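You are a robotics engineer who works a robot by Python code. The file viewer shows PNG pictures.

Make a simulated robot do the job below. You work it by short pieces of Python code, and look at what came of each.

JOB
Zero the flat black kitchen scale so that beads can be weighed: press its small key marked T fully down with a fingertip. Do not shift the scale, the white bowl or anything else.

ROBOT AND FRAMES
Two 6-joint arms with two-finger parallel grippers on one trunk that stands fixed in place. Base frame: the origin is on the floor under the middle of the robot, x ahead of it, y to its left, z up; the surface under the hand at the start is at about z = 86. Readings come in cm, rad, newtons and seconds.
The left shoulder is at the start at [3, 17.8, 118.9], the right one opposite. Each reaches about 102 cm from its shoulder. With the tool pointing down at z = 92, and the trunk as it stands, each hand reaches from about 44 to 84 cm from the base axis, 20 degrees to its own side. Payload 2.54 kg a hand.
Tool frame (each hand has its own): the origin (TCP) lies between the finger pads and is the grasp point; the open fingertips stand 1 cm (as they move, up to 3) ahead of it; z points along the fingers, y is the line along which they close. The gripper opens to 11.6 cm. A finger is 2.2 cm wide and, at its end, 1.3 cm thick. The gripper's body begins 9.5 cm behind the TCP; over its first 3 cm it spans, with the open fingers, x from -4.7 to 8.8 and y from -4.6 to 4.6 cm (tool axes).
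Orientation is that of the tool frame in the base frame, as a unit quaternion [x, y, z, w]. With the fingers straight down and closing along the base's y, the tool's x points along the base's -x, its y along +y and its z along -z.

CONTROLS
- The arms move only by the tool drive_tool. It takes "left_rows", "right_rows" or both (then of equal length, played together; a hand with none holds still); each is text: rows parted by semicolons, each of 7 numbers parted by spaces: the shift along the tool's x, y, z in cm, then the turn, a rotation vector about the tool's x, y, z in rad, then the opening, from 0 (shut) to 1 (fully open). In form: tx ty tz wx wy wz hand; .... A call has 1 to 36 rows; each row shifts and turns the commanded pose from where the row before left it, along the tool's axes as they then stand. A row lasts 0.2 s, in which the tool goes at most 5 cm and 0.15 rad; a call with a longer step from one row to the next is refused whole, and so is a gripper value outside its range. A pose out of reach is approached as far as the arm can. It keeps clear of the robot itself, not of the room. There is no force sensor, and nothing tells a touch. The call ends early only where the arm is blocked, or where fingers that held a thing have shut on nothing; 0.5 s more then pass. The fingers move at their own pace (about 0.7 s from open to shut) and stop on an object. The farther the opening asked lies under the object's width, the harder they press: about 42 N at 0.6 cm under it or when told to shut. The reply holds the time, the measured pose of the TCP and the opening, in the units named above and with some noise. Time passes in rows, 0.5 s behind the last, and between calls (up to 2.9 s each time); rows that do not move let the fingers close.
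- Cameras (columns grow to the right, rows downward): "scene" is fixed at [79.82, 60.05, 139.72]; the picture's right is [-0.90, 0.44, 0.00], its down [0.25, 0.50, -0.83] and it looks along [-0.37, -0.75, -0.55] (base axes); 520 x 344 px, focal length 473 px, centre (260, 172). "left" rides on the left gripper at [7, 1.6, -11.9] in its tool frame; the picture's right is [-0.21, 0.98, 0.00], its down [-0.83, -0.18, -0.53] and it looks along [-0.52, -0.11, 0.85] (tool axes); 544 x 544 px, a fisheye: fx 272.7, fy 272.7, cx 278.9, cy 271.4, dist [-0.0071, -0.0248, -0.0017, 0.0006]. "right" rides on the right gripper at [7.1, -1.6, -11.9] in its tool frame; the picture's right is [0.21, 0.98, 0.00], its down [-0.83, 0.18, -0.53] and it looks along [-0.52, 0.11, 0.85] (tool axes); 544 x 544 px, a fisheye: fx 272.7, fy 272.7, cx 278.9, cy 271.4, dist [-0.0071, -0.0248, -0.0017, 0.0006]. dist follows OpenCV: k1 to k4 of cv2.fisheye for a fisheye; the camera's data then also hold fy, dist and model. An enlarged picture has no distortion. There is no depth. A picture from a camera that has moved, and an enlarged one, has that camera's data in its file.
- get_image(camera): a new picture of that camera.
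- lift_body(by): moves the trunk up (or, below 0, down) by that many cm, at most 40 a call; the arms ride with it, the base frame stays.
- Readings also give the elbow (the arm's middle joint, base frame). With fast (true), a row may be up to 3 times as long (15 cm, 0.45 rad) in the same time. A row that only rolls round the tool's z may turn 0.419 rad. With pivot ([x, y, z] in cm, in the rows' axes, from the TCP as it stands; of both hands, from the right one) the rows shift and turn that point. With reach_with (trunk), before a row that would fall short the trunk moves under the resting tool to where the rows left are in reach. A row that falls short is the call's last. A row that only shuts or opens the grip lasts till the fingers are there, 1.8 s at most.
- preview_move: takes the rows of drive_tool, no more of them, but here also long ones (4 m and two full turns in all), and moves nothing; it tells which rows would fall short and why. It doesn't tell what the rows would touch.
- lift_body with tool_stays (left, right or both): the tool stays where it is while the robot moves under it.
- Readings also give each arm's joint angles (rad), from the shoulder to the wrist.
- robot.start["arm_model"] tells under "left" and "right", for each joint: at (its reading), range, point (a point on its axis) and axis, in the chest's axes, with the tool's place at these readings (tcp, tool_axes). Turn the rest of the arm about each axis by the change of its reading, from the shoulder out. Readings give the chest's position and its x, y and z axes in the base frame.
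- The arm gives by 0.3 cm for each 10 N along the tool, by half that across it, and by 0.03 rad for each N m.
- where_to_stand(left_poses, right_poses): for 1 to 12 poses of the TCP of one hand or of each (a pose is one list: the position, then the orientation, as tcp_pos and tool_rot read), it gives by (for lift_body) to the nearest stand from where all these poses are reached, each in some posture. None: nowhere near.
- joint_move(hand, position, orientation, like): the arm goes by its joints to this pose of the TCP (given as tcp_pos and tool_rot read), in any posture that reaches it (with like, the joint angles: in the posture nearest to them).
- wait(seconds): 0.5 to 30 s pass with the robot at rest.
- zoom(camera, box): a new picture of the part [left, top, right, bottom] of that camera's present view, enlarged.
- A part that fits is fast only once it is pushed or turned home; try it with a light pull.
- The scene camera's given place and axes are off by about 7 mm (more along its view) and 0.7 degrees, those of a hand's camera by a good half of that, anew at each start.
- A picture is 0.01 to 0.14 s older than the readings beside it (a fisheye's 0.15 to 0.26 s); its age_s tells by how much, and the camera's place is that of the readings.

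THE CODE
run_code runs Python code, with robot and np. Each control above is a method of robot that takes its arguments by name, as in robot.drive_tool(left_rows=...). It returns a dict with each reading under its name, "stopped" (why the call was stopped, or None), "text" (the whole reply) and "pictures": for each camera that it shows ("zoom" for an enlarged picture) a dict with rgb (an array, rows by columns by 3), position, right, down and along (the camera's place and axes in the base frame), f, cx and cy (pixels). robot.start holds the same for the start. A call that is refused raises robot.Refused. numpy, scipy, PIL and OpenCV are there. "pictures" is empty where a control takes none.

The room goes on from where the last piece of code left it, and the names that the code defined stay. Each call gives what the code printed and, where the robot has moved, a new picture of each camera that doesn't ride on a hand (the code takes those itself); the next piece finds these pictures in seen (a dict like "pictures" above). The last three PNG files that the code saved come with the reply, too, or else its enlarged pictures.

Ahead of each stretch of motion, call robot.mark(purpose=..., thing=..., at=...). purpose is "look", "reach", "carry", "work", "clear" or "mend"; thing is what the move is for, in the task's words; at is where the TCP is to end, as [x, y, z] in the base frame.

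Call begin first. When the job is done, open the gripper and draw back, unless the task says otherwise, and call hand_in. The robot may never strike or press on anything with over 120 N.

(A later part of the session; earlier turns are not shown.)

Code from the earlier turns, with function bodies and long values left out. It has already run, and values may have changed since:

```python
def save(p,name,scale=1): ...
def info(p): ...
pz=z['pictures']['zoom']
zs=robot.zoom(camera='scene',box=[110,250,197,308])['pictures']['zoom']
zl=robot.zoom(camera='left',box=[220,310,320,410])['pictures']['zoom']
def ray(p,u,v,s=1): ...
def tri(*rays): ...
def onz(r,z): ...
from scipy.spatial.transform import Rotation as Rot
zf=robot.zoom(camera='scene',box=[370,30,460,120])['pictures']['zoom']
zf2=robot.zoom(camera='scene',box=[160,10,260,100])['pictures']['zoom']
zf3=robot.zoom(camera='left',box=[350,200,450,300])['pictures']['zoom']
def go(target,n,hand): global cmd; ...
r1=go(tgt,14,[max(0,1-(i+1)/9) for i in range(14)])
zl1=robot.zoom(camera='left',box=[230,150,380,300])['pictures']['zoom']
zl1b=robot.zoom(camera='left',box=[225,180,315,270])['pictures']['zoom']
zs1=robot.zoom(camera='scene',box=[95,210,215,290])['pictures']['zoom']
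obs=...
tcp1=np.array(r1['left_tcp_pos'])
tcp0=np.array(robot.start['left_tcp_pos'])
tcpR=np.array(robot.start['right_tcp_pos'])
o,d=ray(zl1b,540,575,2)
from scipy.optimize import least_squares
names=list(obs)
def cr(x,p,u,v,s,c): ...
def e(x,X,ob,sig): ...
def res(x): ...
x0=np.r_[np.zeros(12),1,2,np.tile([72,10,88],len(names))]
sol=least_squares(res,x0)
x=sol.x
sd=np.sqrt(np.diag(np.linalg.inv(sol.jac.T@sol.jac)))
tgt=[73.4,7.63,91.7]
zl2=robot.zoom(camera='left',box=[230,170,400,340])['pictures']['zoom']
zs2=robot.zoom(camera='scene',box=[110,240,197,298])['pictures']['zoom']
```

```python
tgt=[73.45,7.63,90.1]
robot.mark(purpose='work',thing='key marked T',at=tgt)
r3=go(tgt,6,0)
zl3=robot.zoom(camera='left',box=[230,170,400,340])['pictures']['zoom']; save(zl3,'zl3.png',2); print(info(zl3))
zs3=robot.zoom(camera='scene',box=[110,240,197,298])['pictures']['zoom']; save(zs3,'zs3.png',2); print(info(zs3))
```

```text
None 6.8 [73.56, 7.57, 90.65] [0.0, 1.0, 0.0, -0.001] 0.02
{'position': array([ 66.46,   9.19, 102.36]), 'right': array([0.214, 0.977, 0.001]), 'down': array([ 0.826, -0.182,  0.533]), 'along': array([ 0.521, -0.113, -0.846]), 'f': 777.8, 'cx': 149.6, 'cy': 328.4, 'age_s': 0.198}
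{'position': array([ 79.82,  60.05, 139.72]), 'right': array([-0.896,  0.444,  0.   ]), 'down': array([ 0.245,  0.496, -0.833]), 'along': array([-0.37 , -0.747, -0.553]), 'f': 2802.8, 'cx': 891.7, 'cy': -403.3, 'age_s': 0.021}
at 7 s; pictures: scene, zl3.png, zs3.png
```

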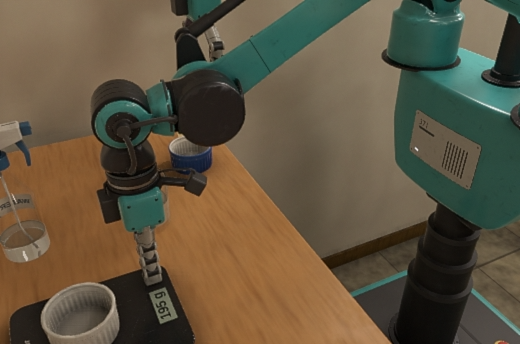

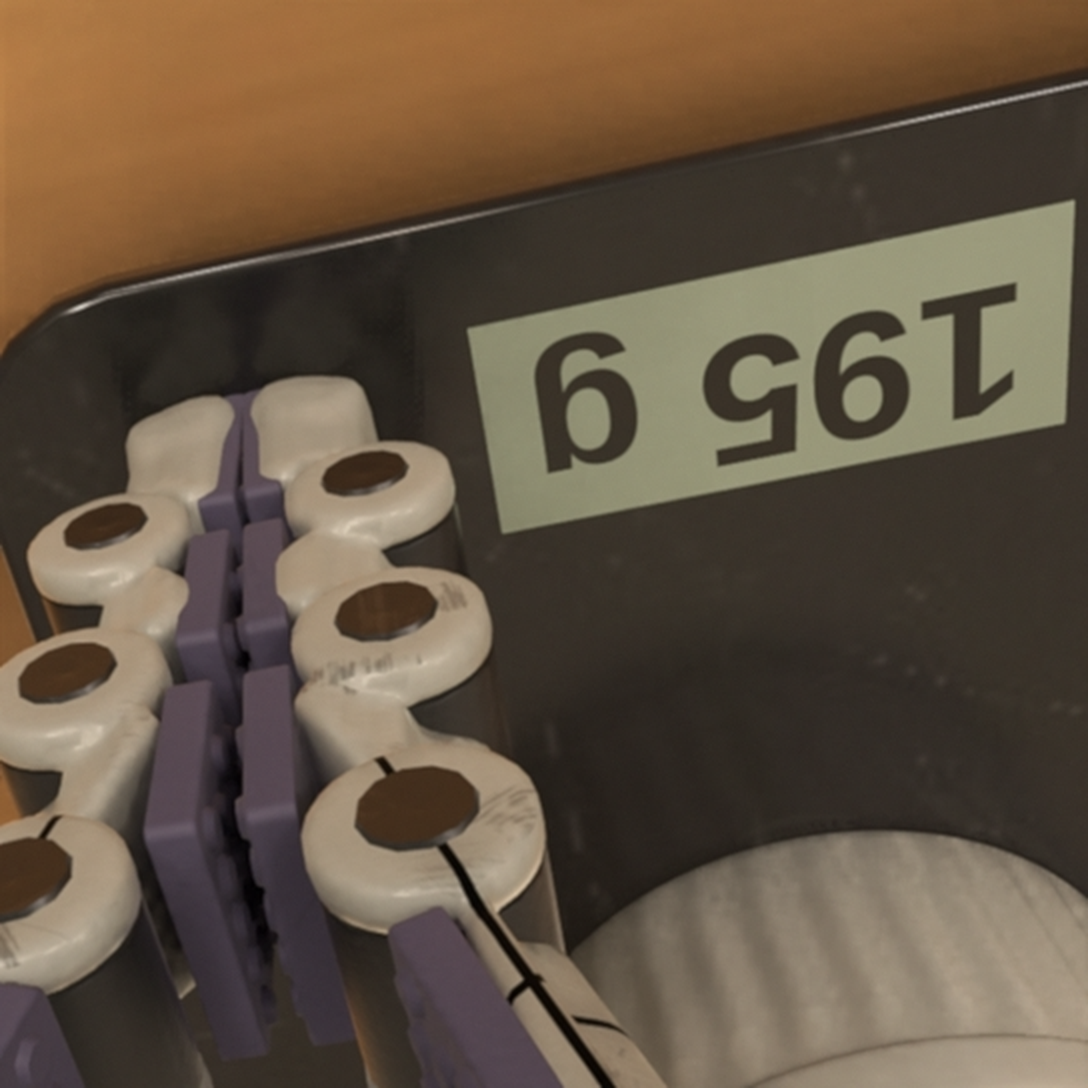

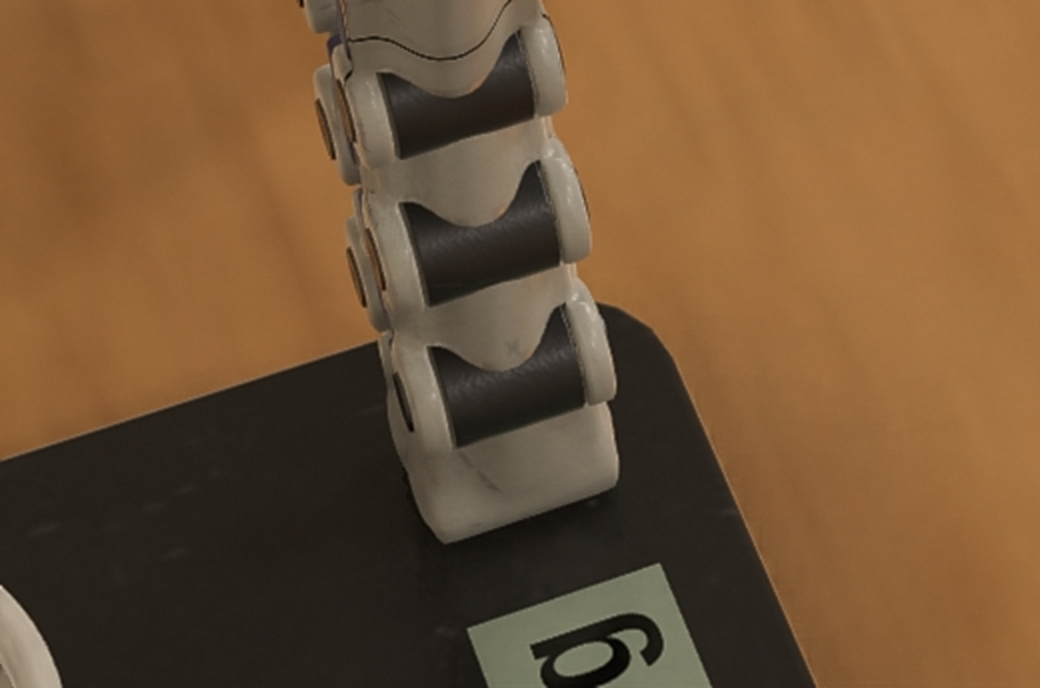

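```python
tgt=[73.45,7.63,89.85]
robot.mark(purpose='work',thing='key marked T',at=tgt)
r4=go(tgt,2,0)
zs4=robot.zoom(camera='scene',box=[110,240,197,298])['pictures']['zoom']; save(zs4,'zs4.png',2)
zl4=robot.zoom(camera='left',box=[230,170,400,340])['pictures']['zoom']; save(zl4,'zl4.png',2); print(info(zl4))
import cv2
def shift(a,b,box):
    x0,y0,x1,y1=[v*4 for v in box]
    A=cv2.resize(cv2.cvtColor(a['rgb'],cv2.COLOR_RGB2GRAY),None,fx=4,fy=4,interpolation=cv2.INTER_CUBIC);B=cv2.resize(cv2.cvtColor(b['rgb'],cv2.COLOR_RGB2GRAY),None,fx=4,fy=4,interpolation=cv2.INTER_CUBIC)
    m=cv2.matchTemplate(B,A[y0:y1,x0:x1],cv2.TM_CCOEFF_NORMED); _,v,_,l=cv2.minMaxLoc(m); return (l[0]-x0)/4,(l[1]-y0)/4,v
print(shift(zs3,zs2,(205,110,295,250)),shift(zs3,zs4,(205,110,295,250)),'28.4 px per cm')
```

```text
None 7.3 [73.56, 7.57, 90.63] [0.0, 1.0, 0.0, -0.001] 0.02
{'position': array([ 66.44,   9.19, 102.34]), 'right': array([0.214, 0.977, 0.002]), 'down': array([ 0.825, -0.182,  0.535]), 'along': array([ 0.523, -0.113, -0.845]), 'f': 777.8, 'cx': 149.6, 'cy': 328.4, 'age_s': 0.166}
(-7.5, -36.5, 0.9858458638191223) (0.5, 0.25, 0.9966436624526978) 28.4 px per cm
at 7 s; pictures: scene, zs4.png, zl4.png
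```

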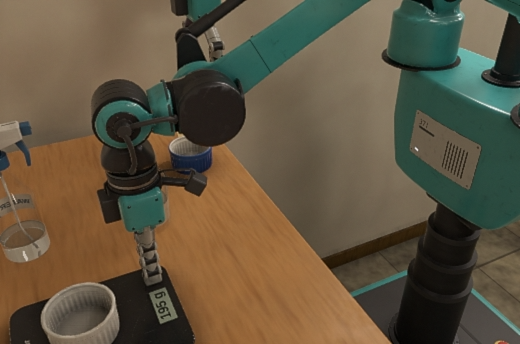

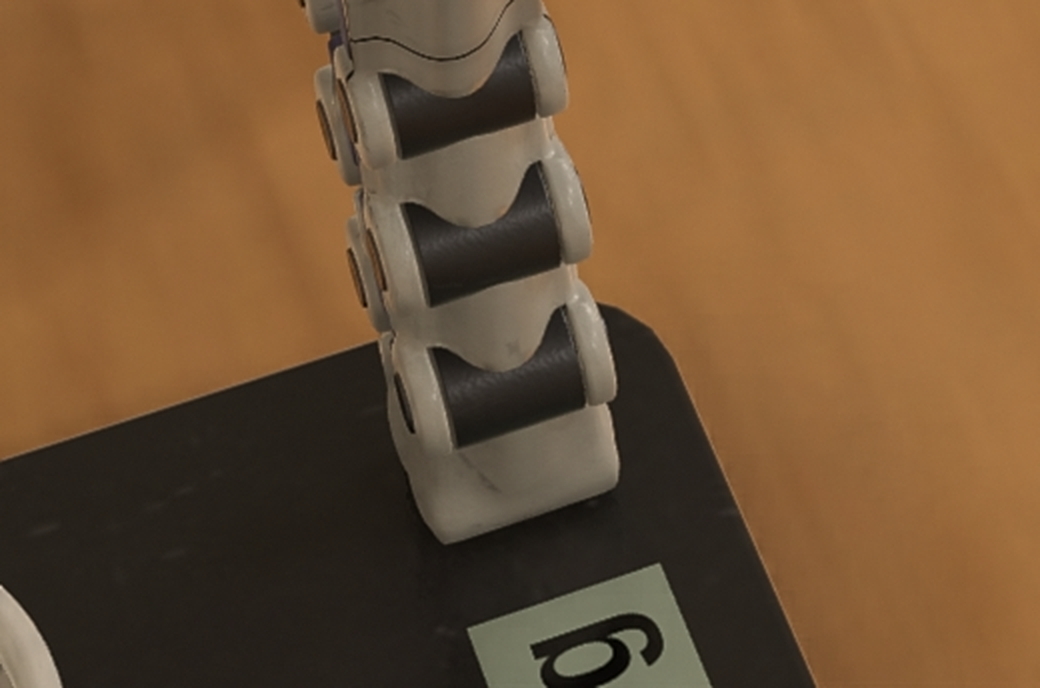

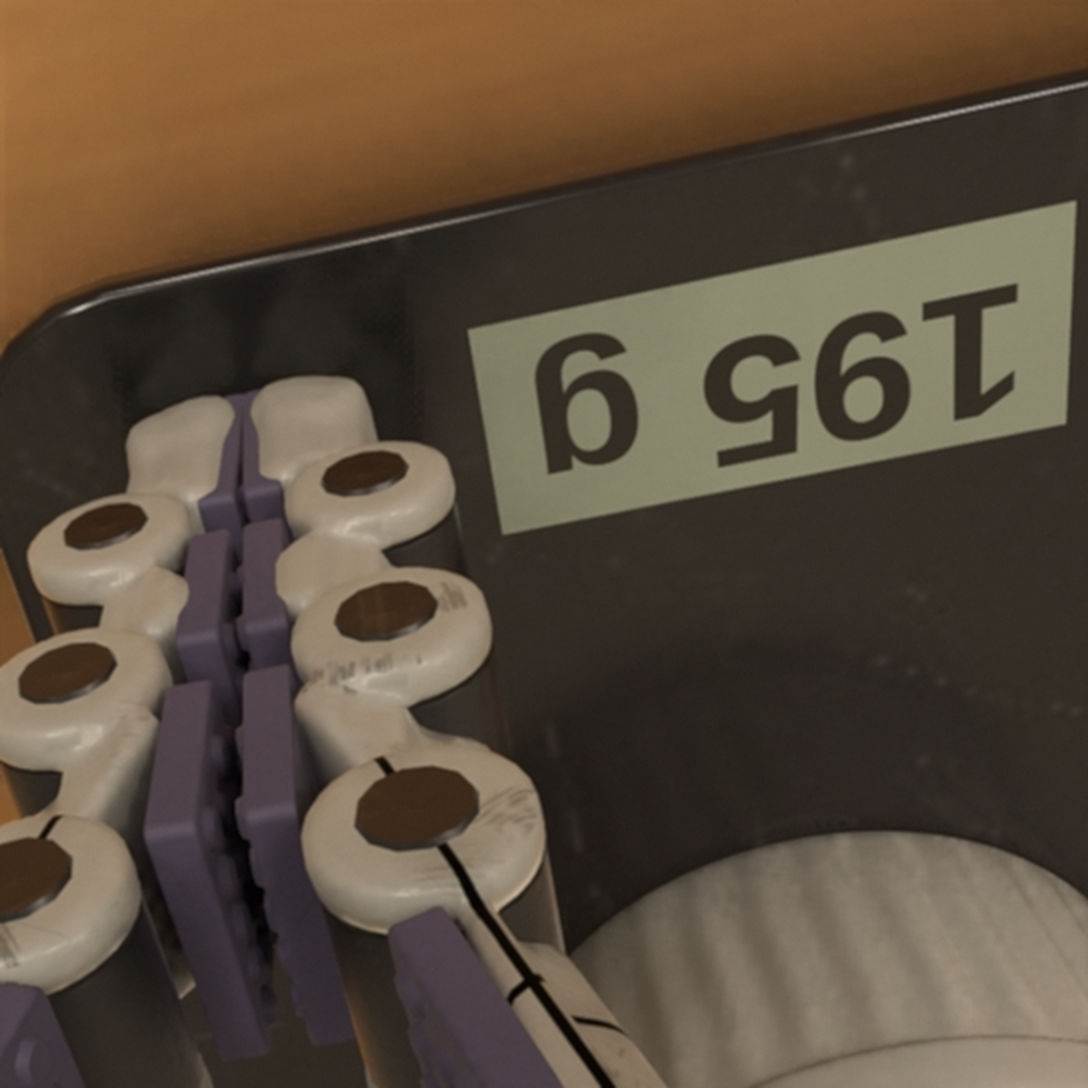

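```python
tgt=[73.45,7.63,94.5]
robot.mark(purpose='clear',thing='key marked T',at=tgt)
r5=go(tgt,5,0)
zs5=robot.zoom(camera='scene',box=[90,240,220,344])['pictures']['zoom']; save(zs5,'zs5.png',2)
```

```text
None 8.8 [73.48, 7.54, 94.54] [0.0, 1.0, -0.001, -0.001] 0.02
at 9 s; pictures: scene, zs5.png
```

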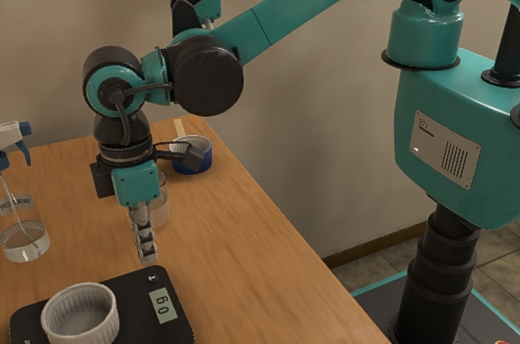

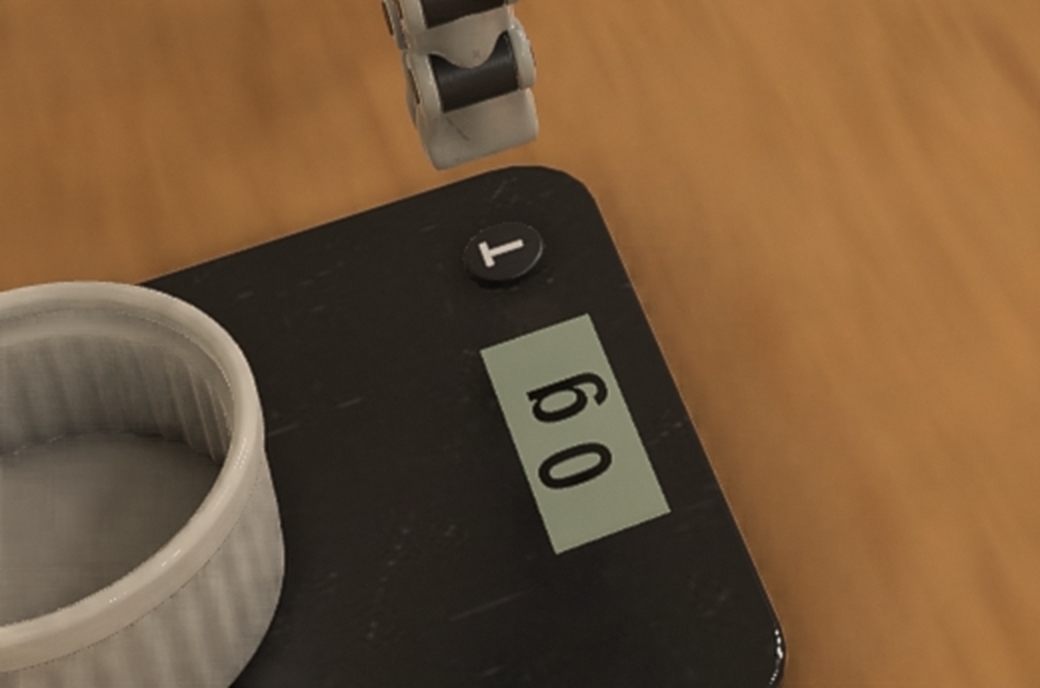

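```python
tgt=[61,13,107]
robot.mark(purpose='clear',thing='kitchen scale',at=tgt)
r6=go(tgt,8,[0,0.1,0.3,0.5,0.7,0.9,1,1])
zs6=robot.zoom(camera='scene',box=[90,240,220,344])['pictures']['zoom']; save(zs6,'zs6.png',2)
print('scale',shift(pz,zs6,(200,70,320,150)),'bowl',shift(pz,zs6,(20,135,150,320)))
```

```text
None 10.9 [61.06, 12.96, 107.11] [0.0, 1.0, 0.0, -0.001] 11.57
scale (0.0, 0.0, 0.9994004964828491) bowl (0.0, 0.0, 0.9992021918296814)
at 11 s; pictures: scene, zs6.png
```

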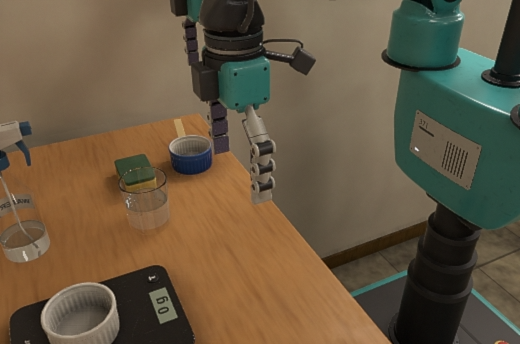

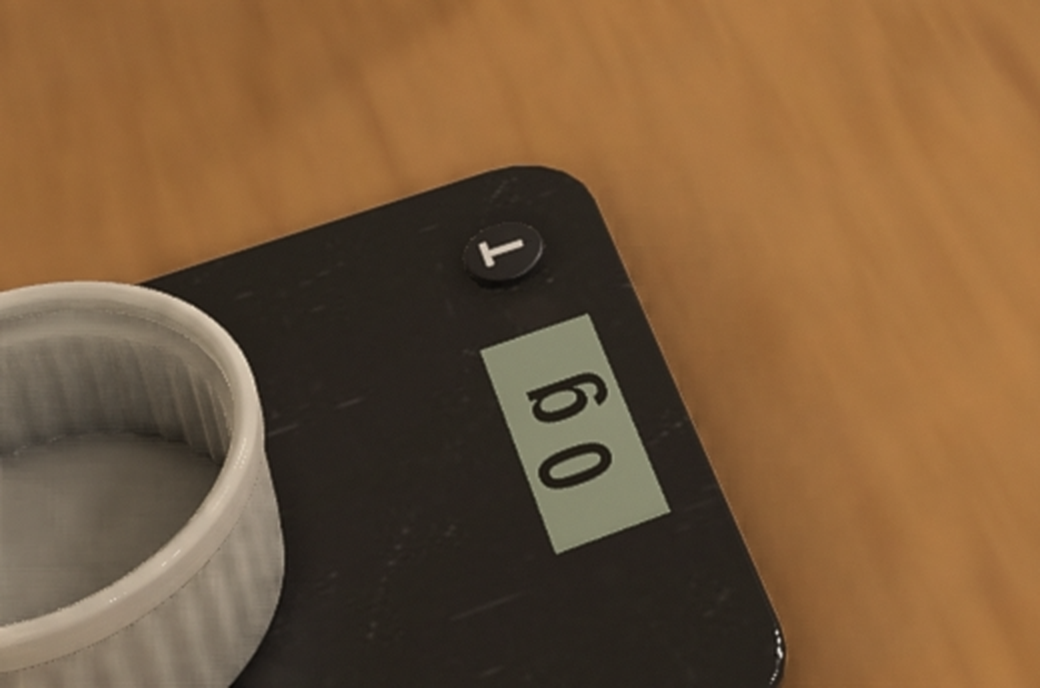

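Request:
hand_in()

```text
Handed in.
```

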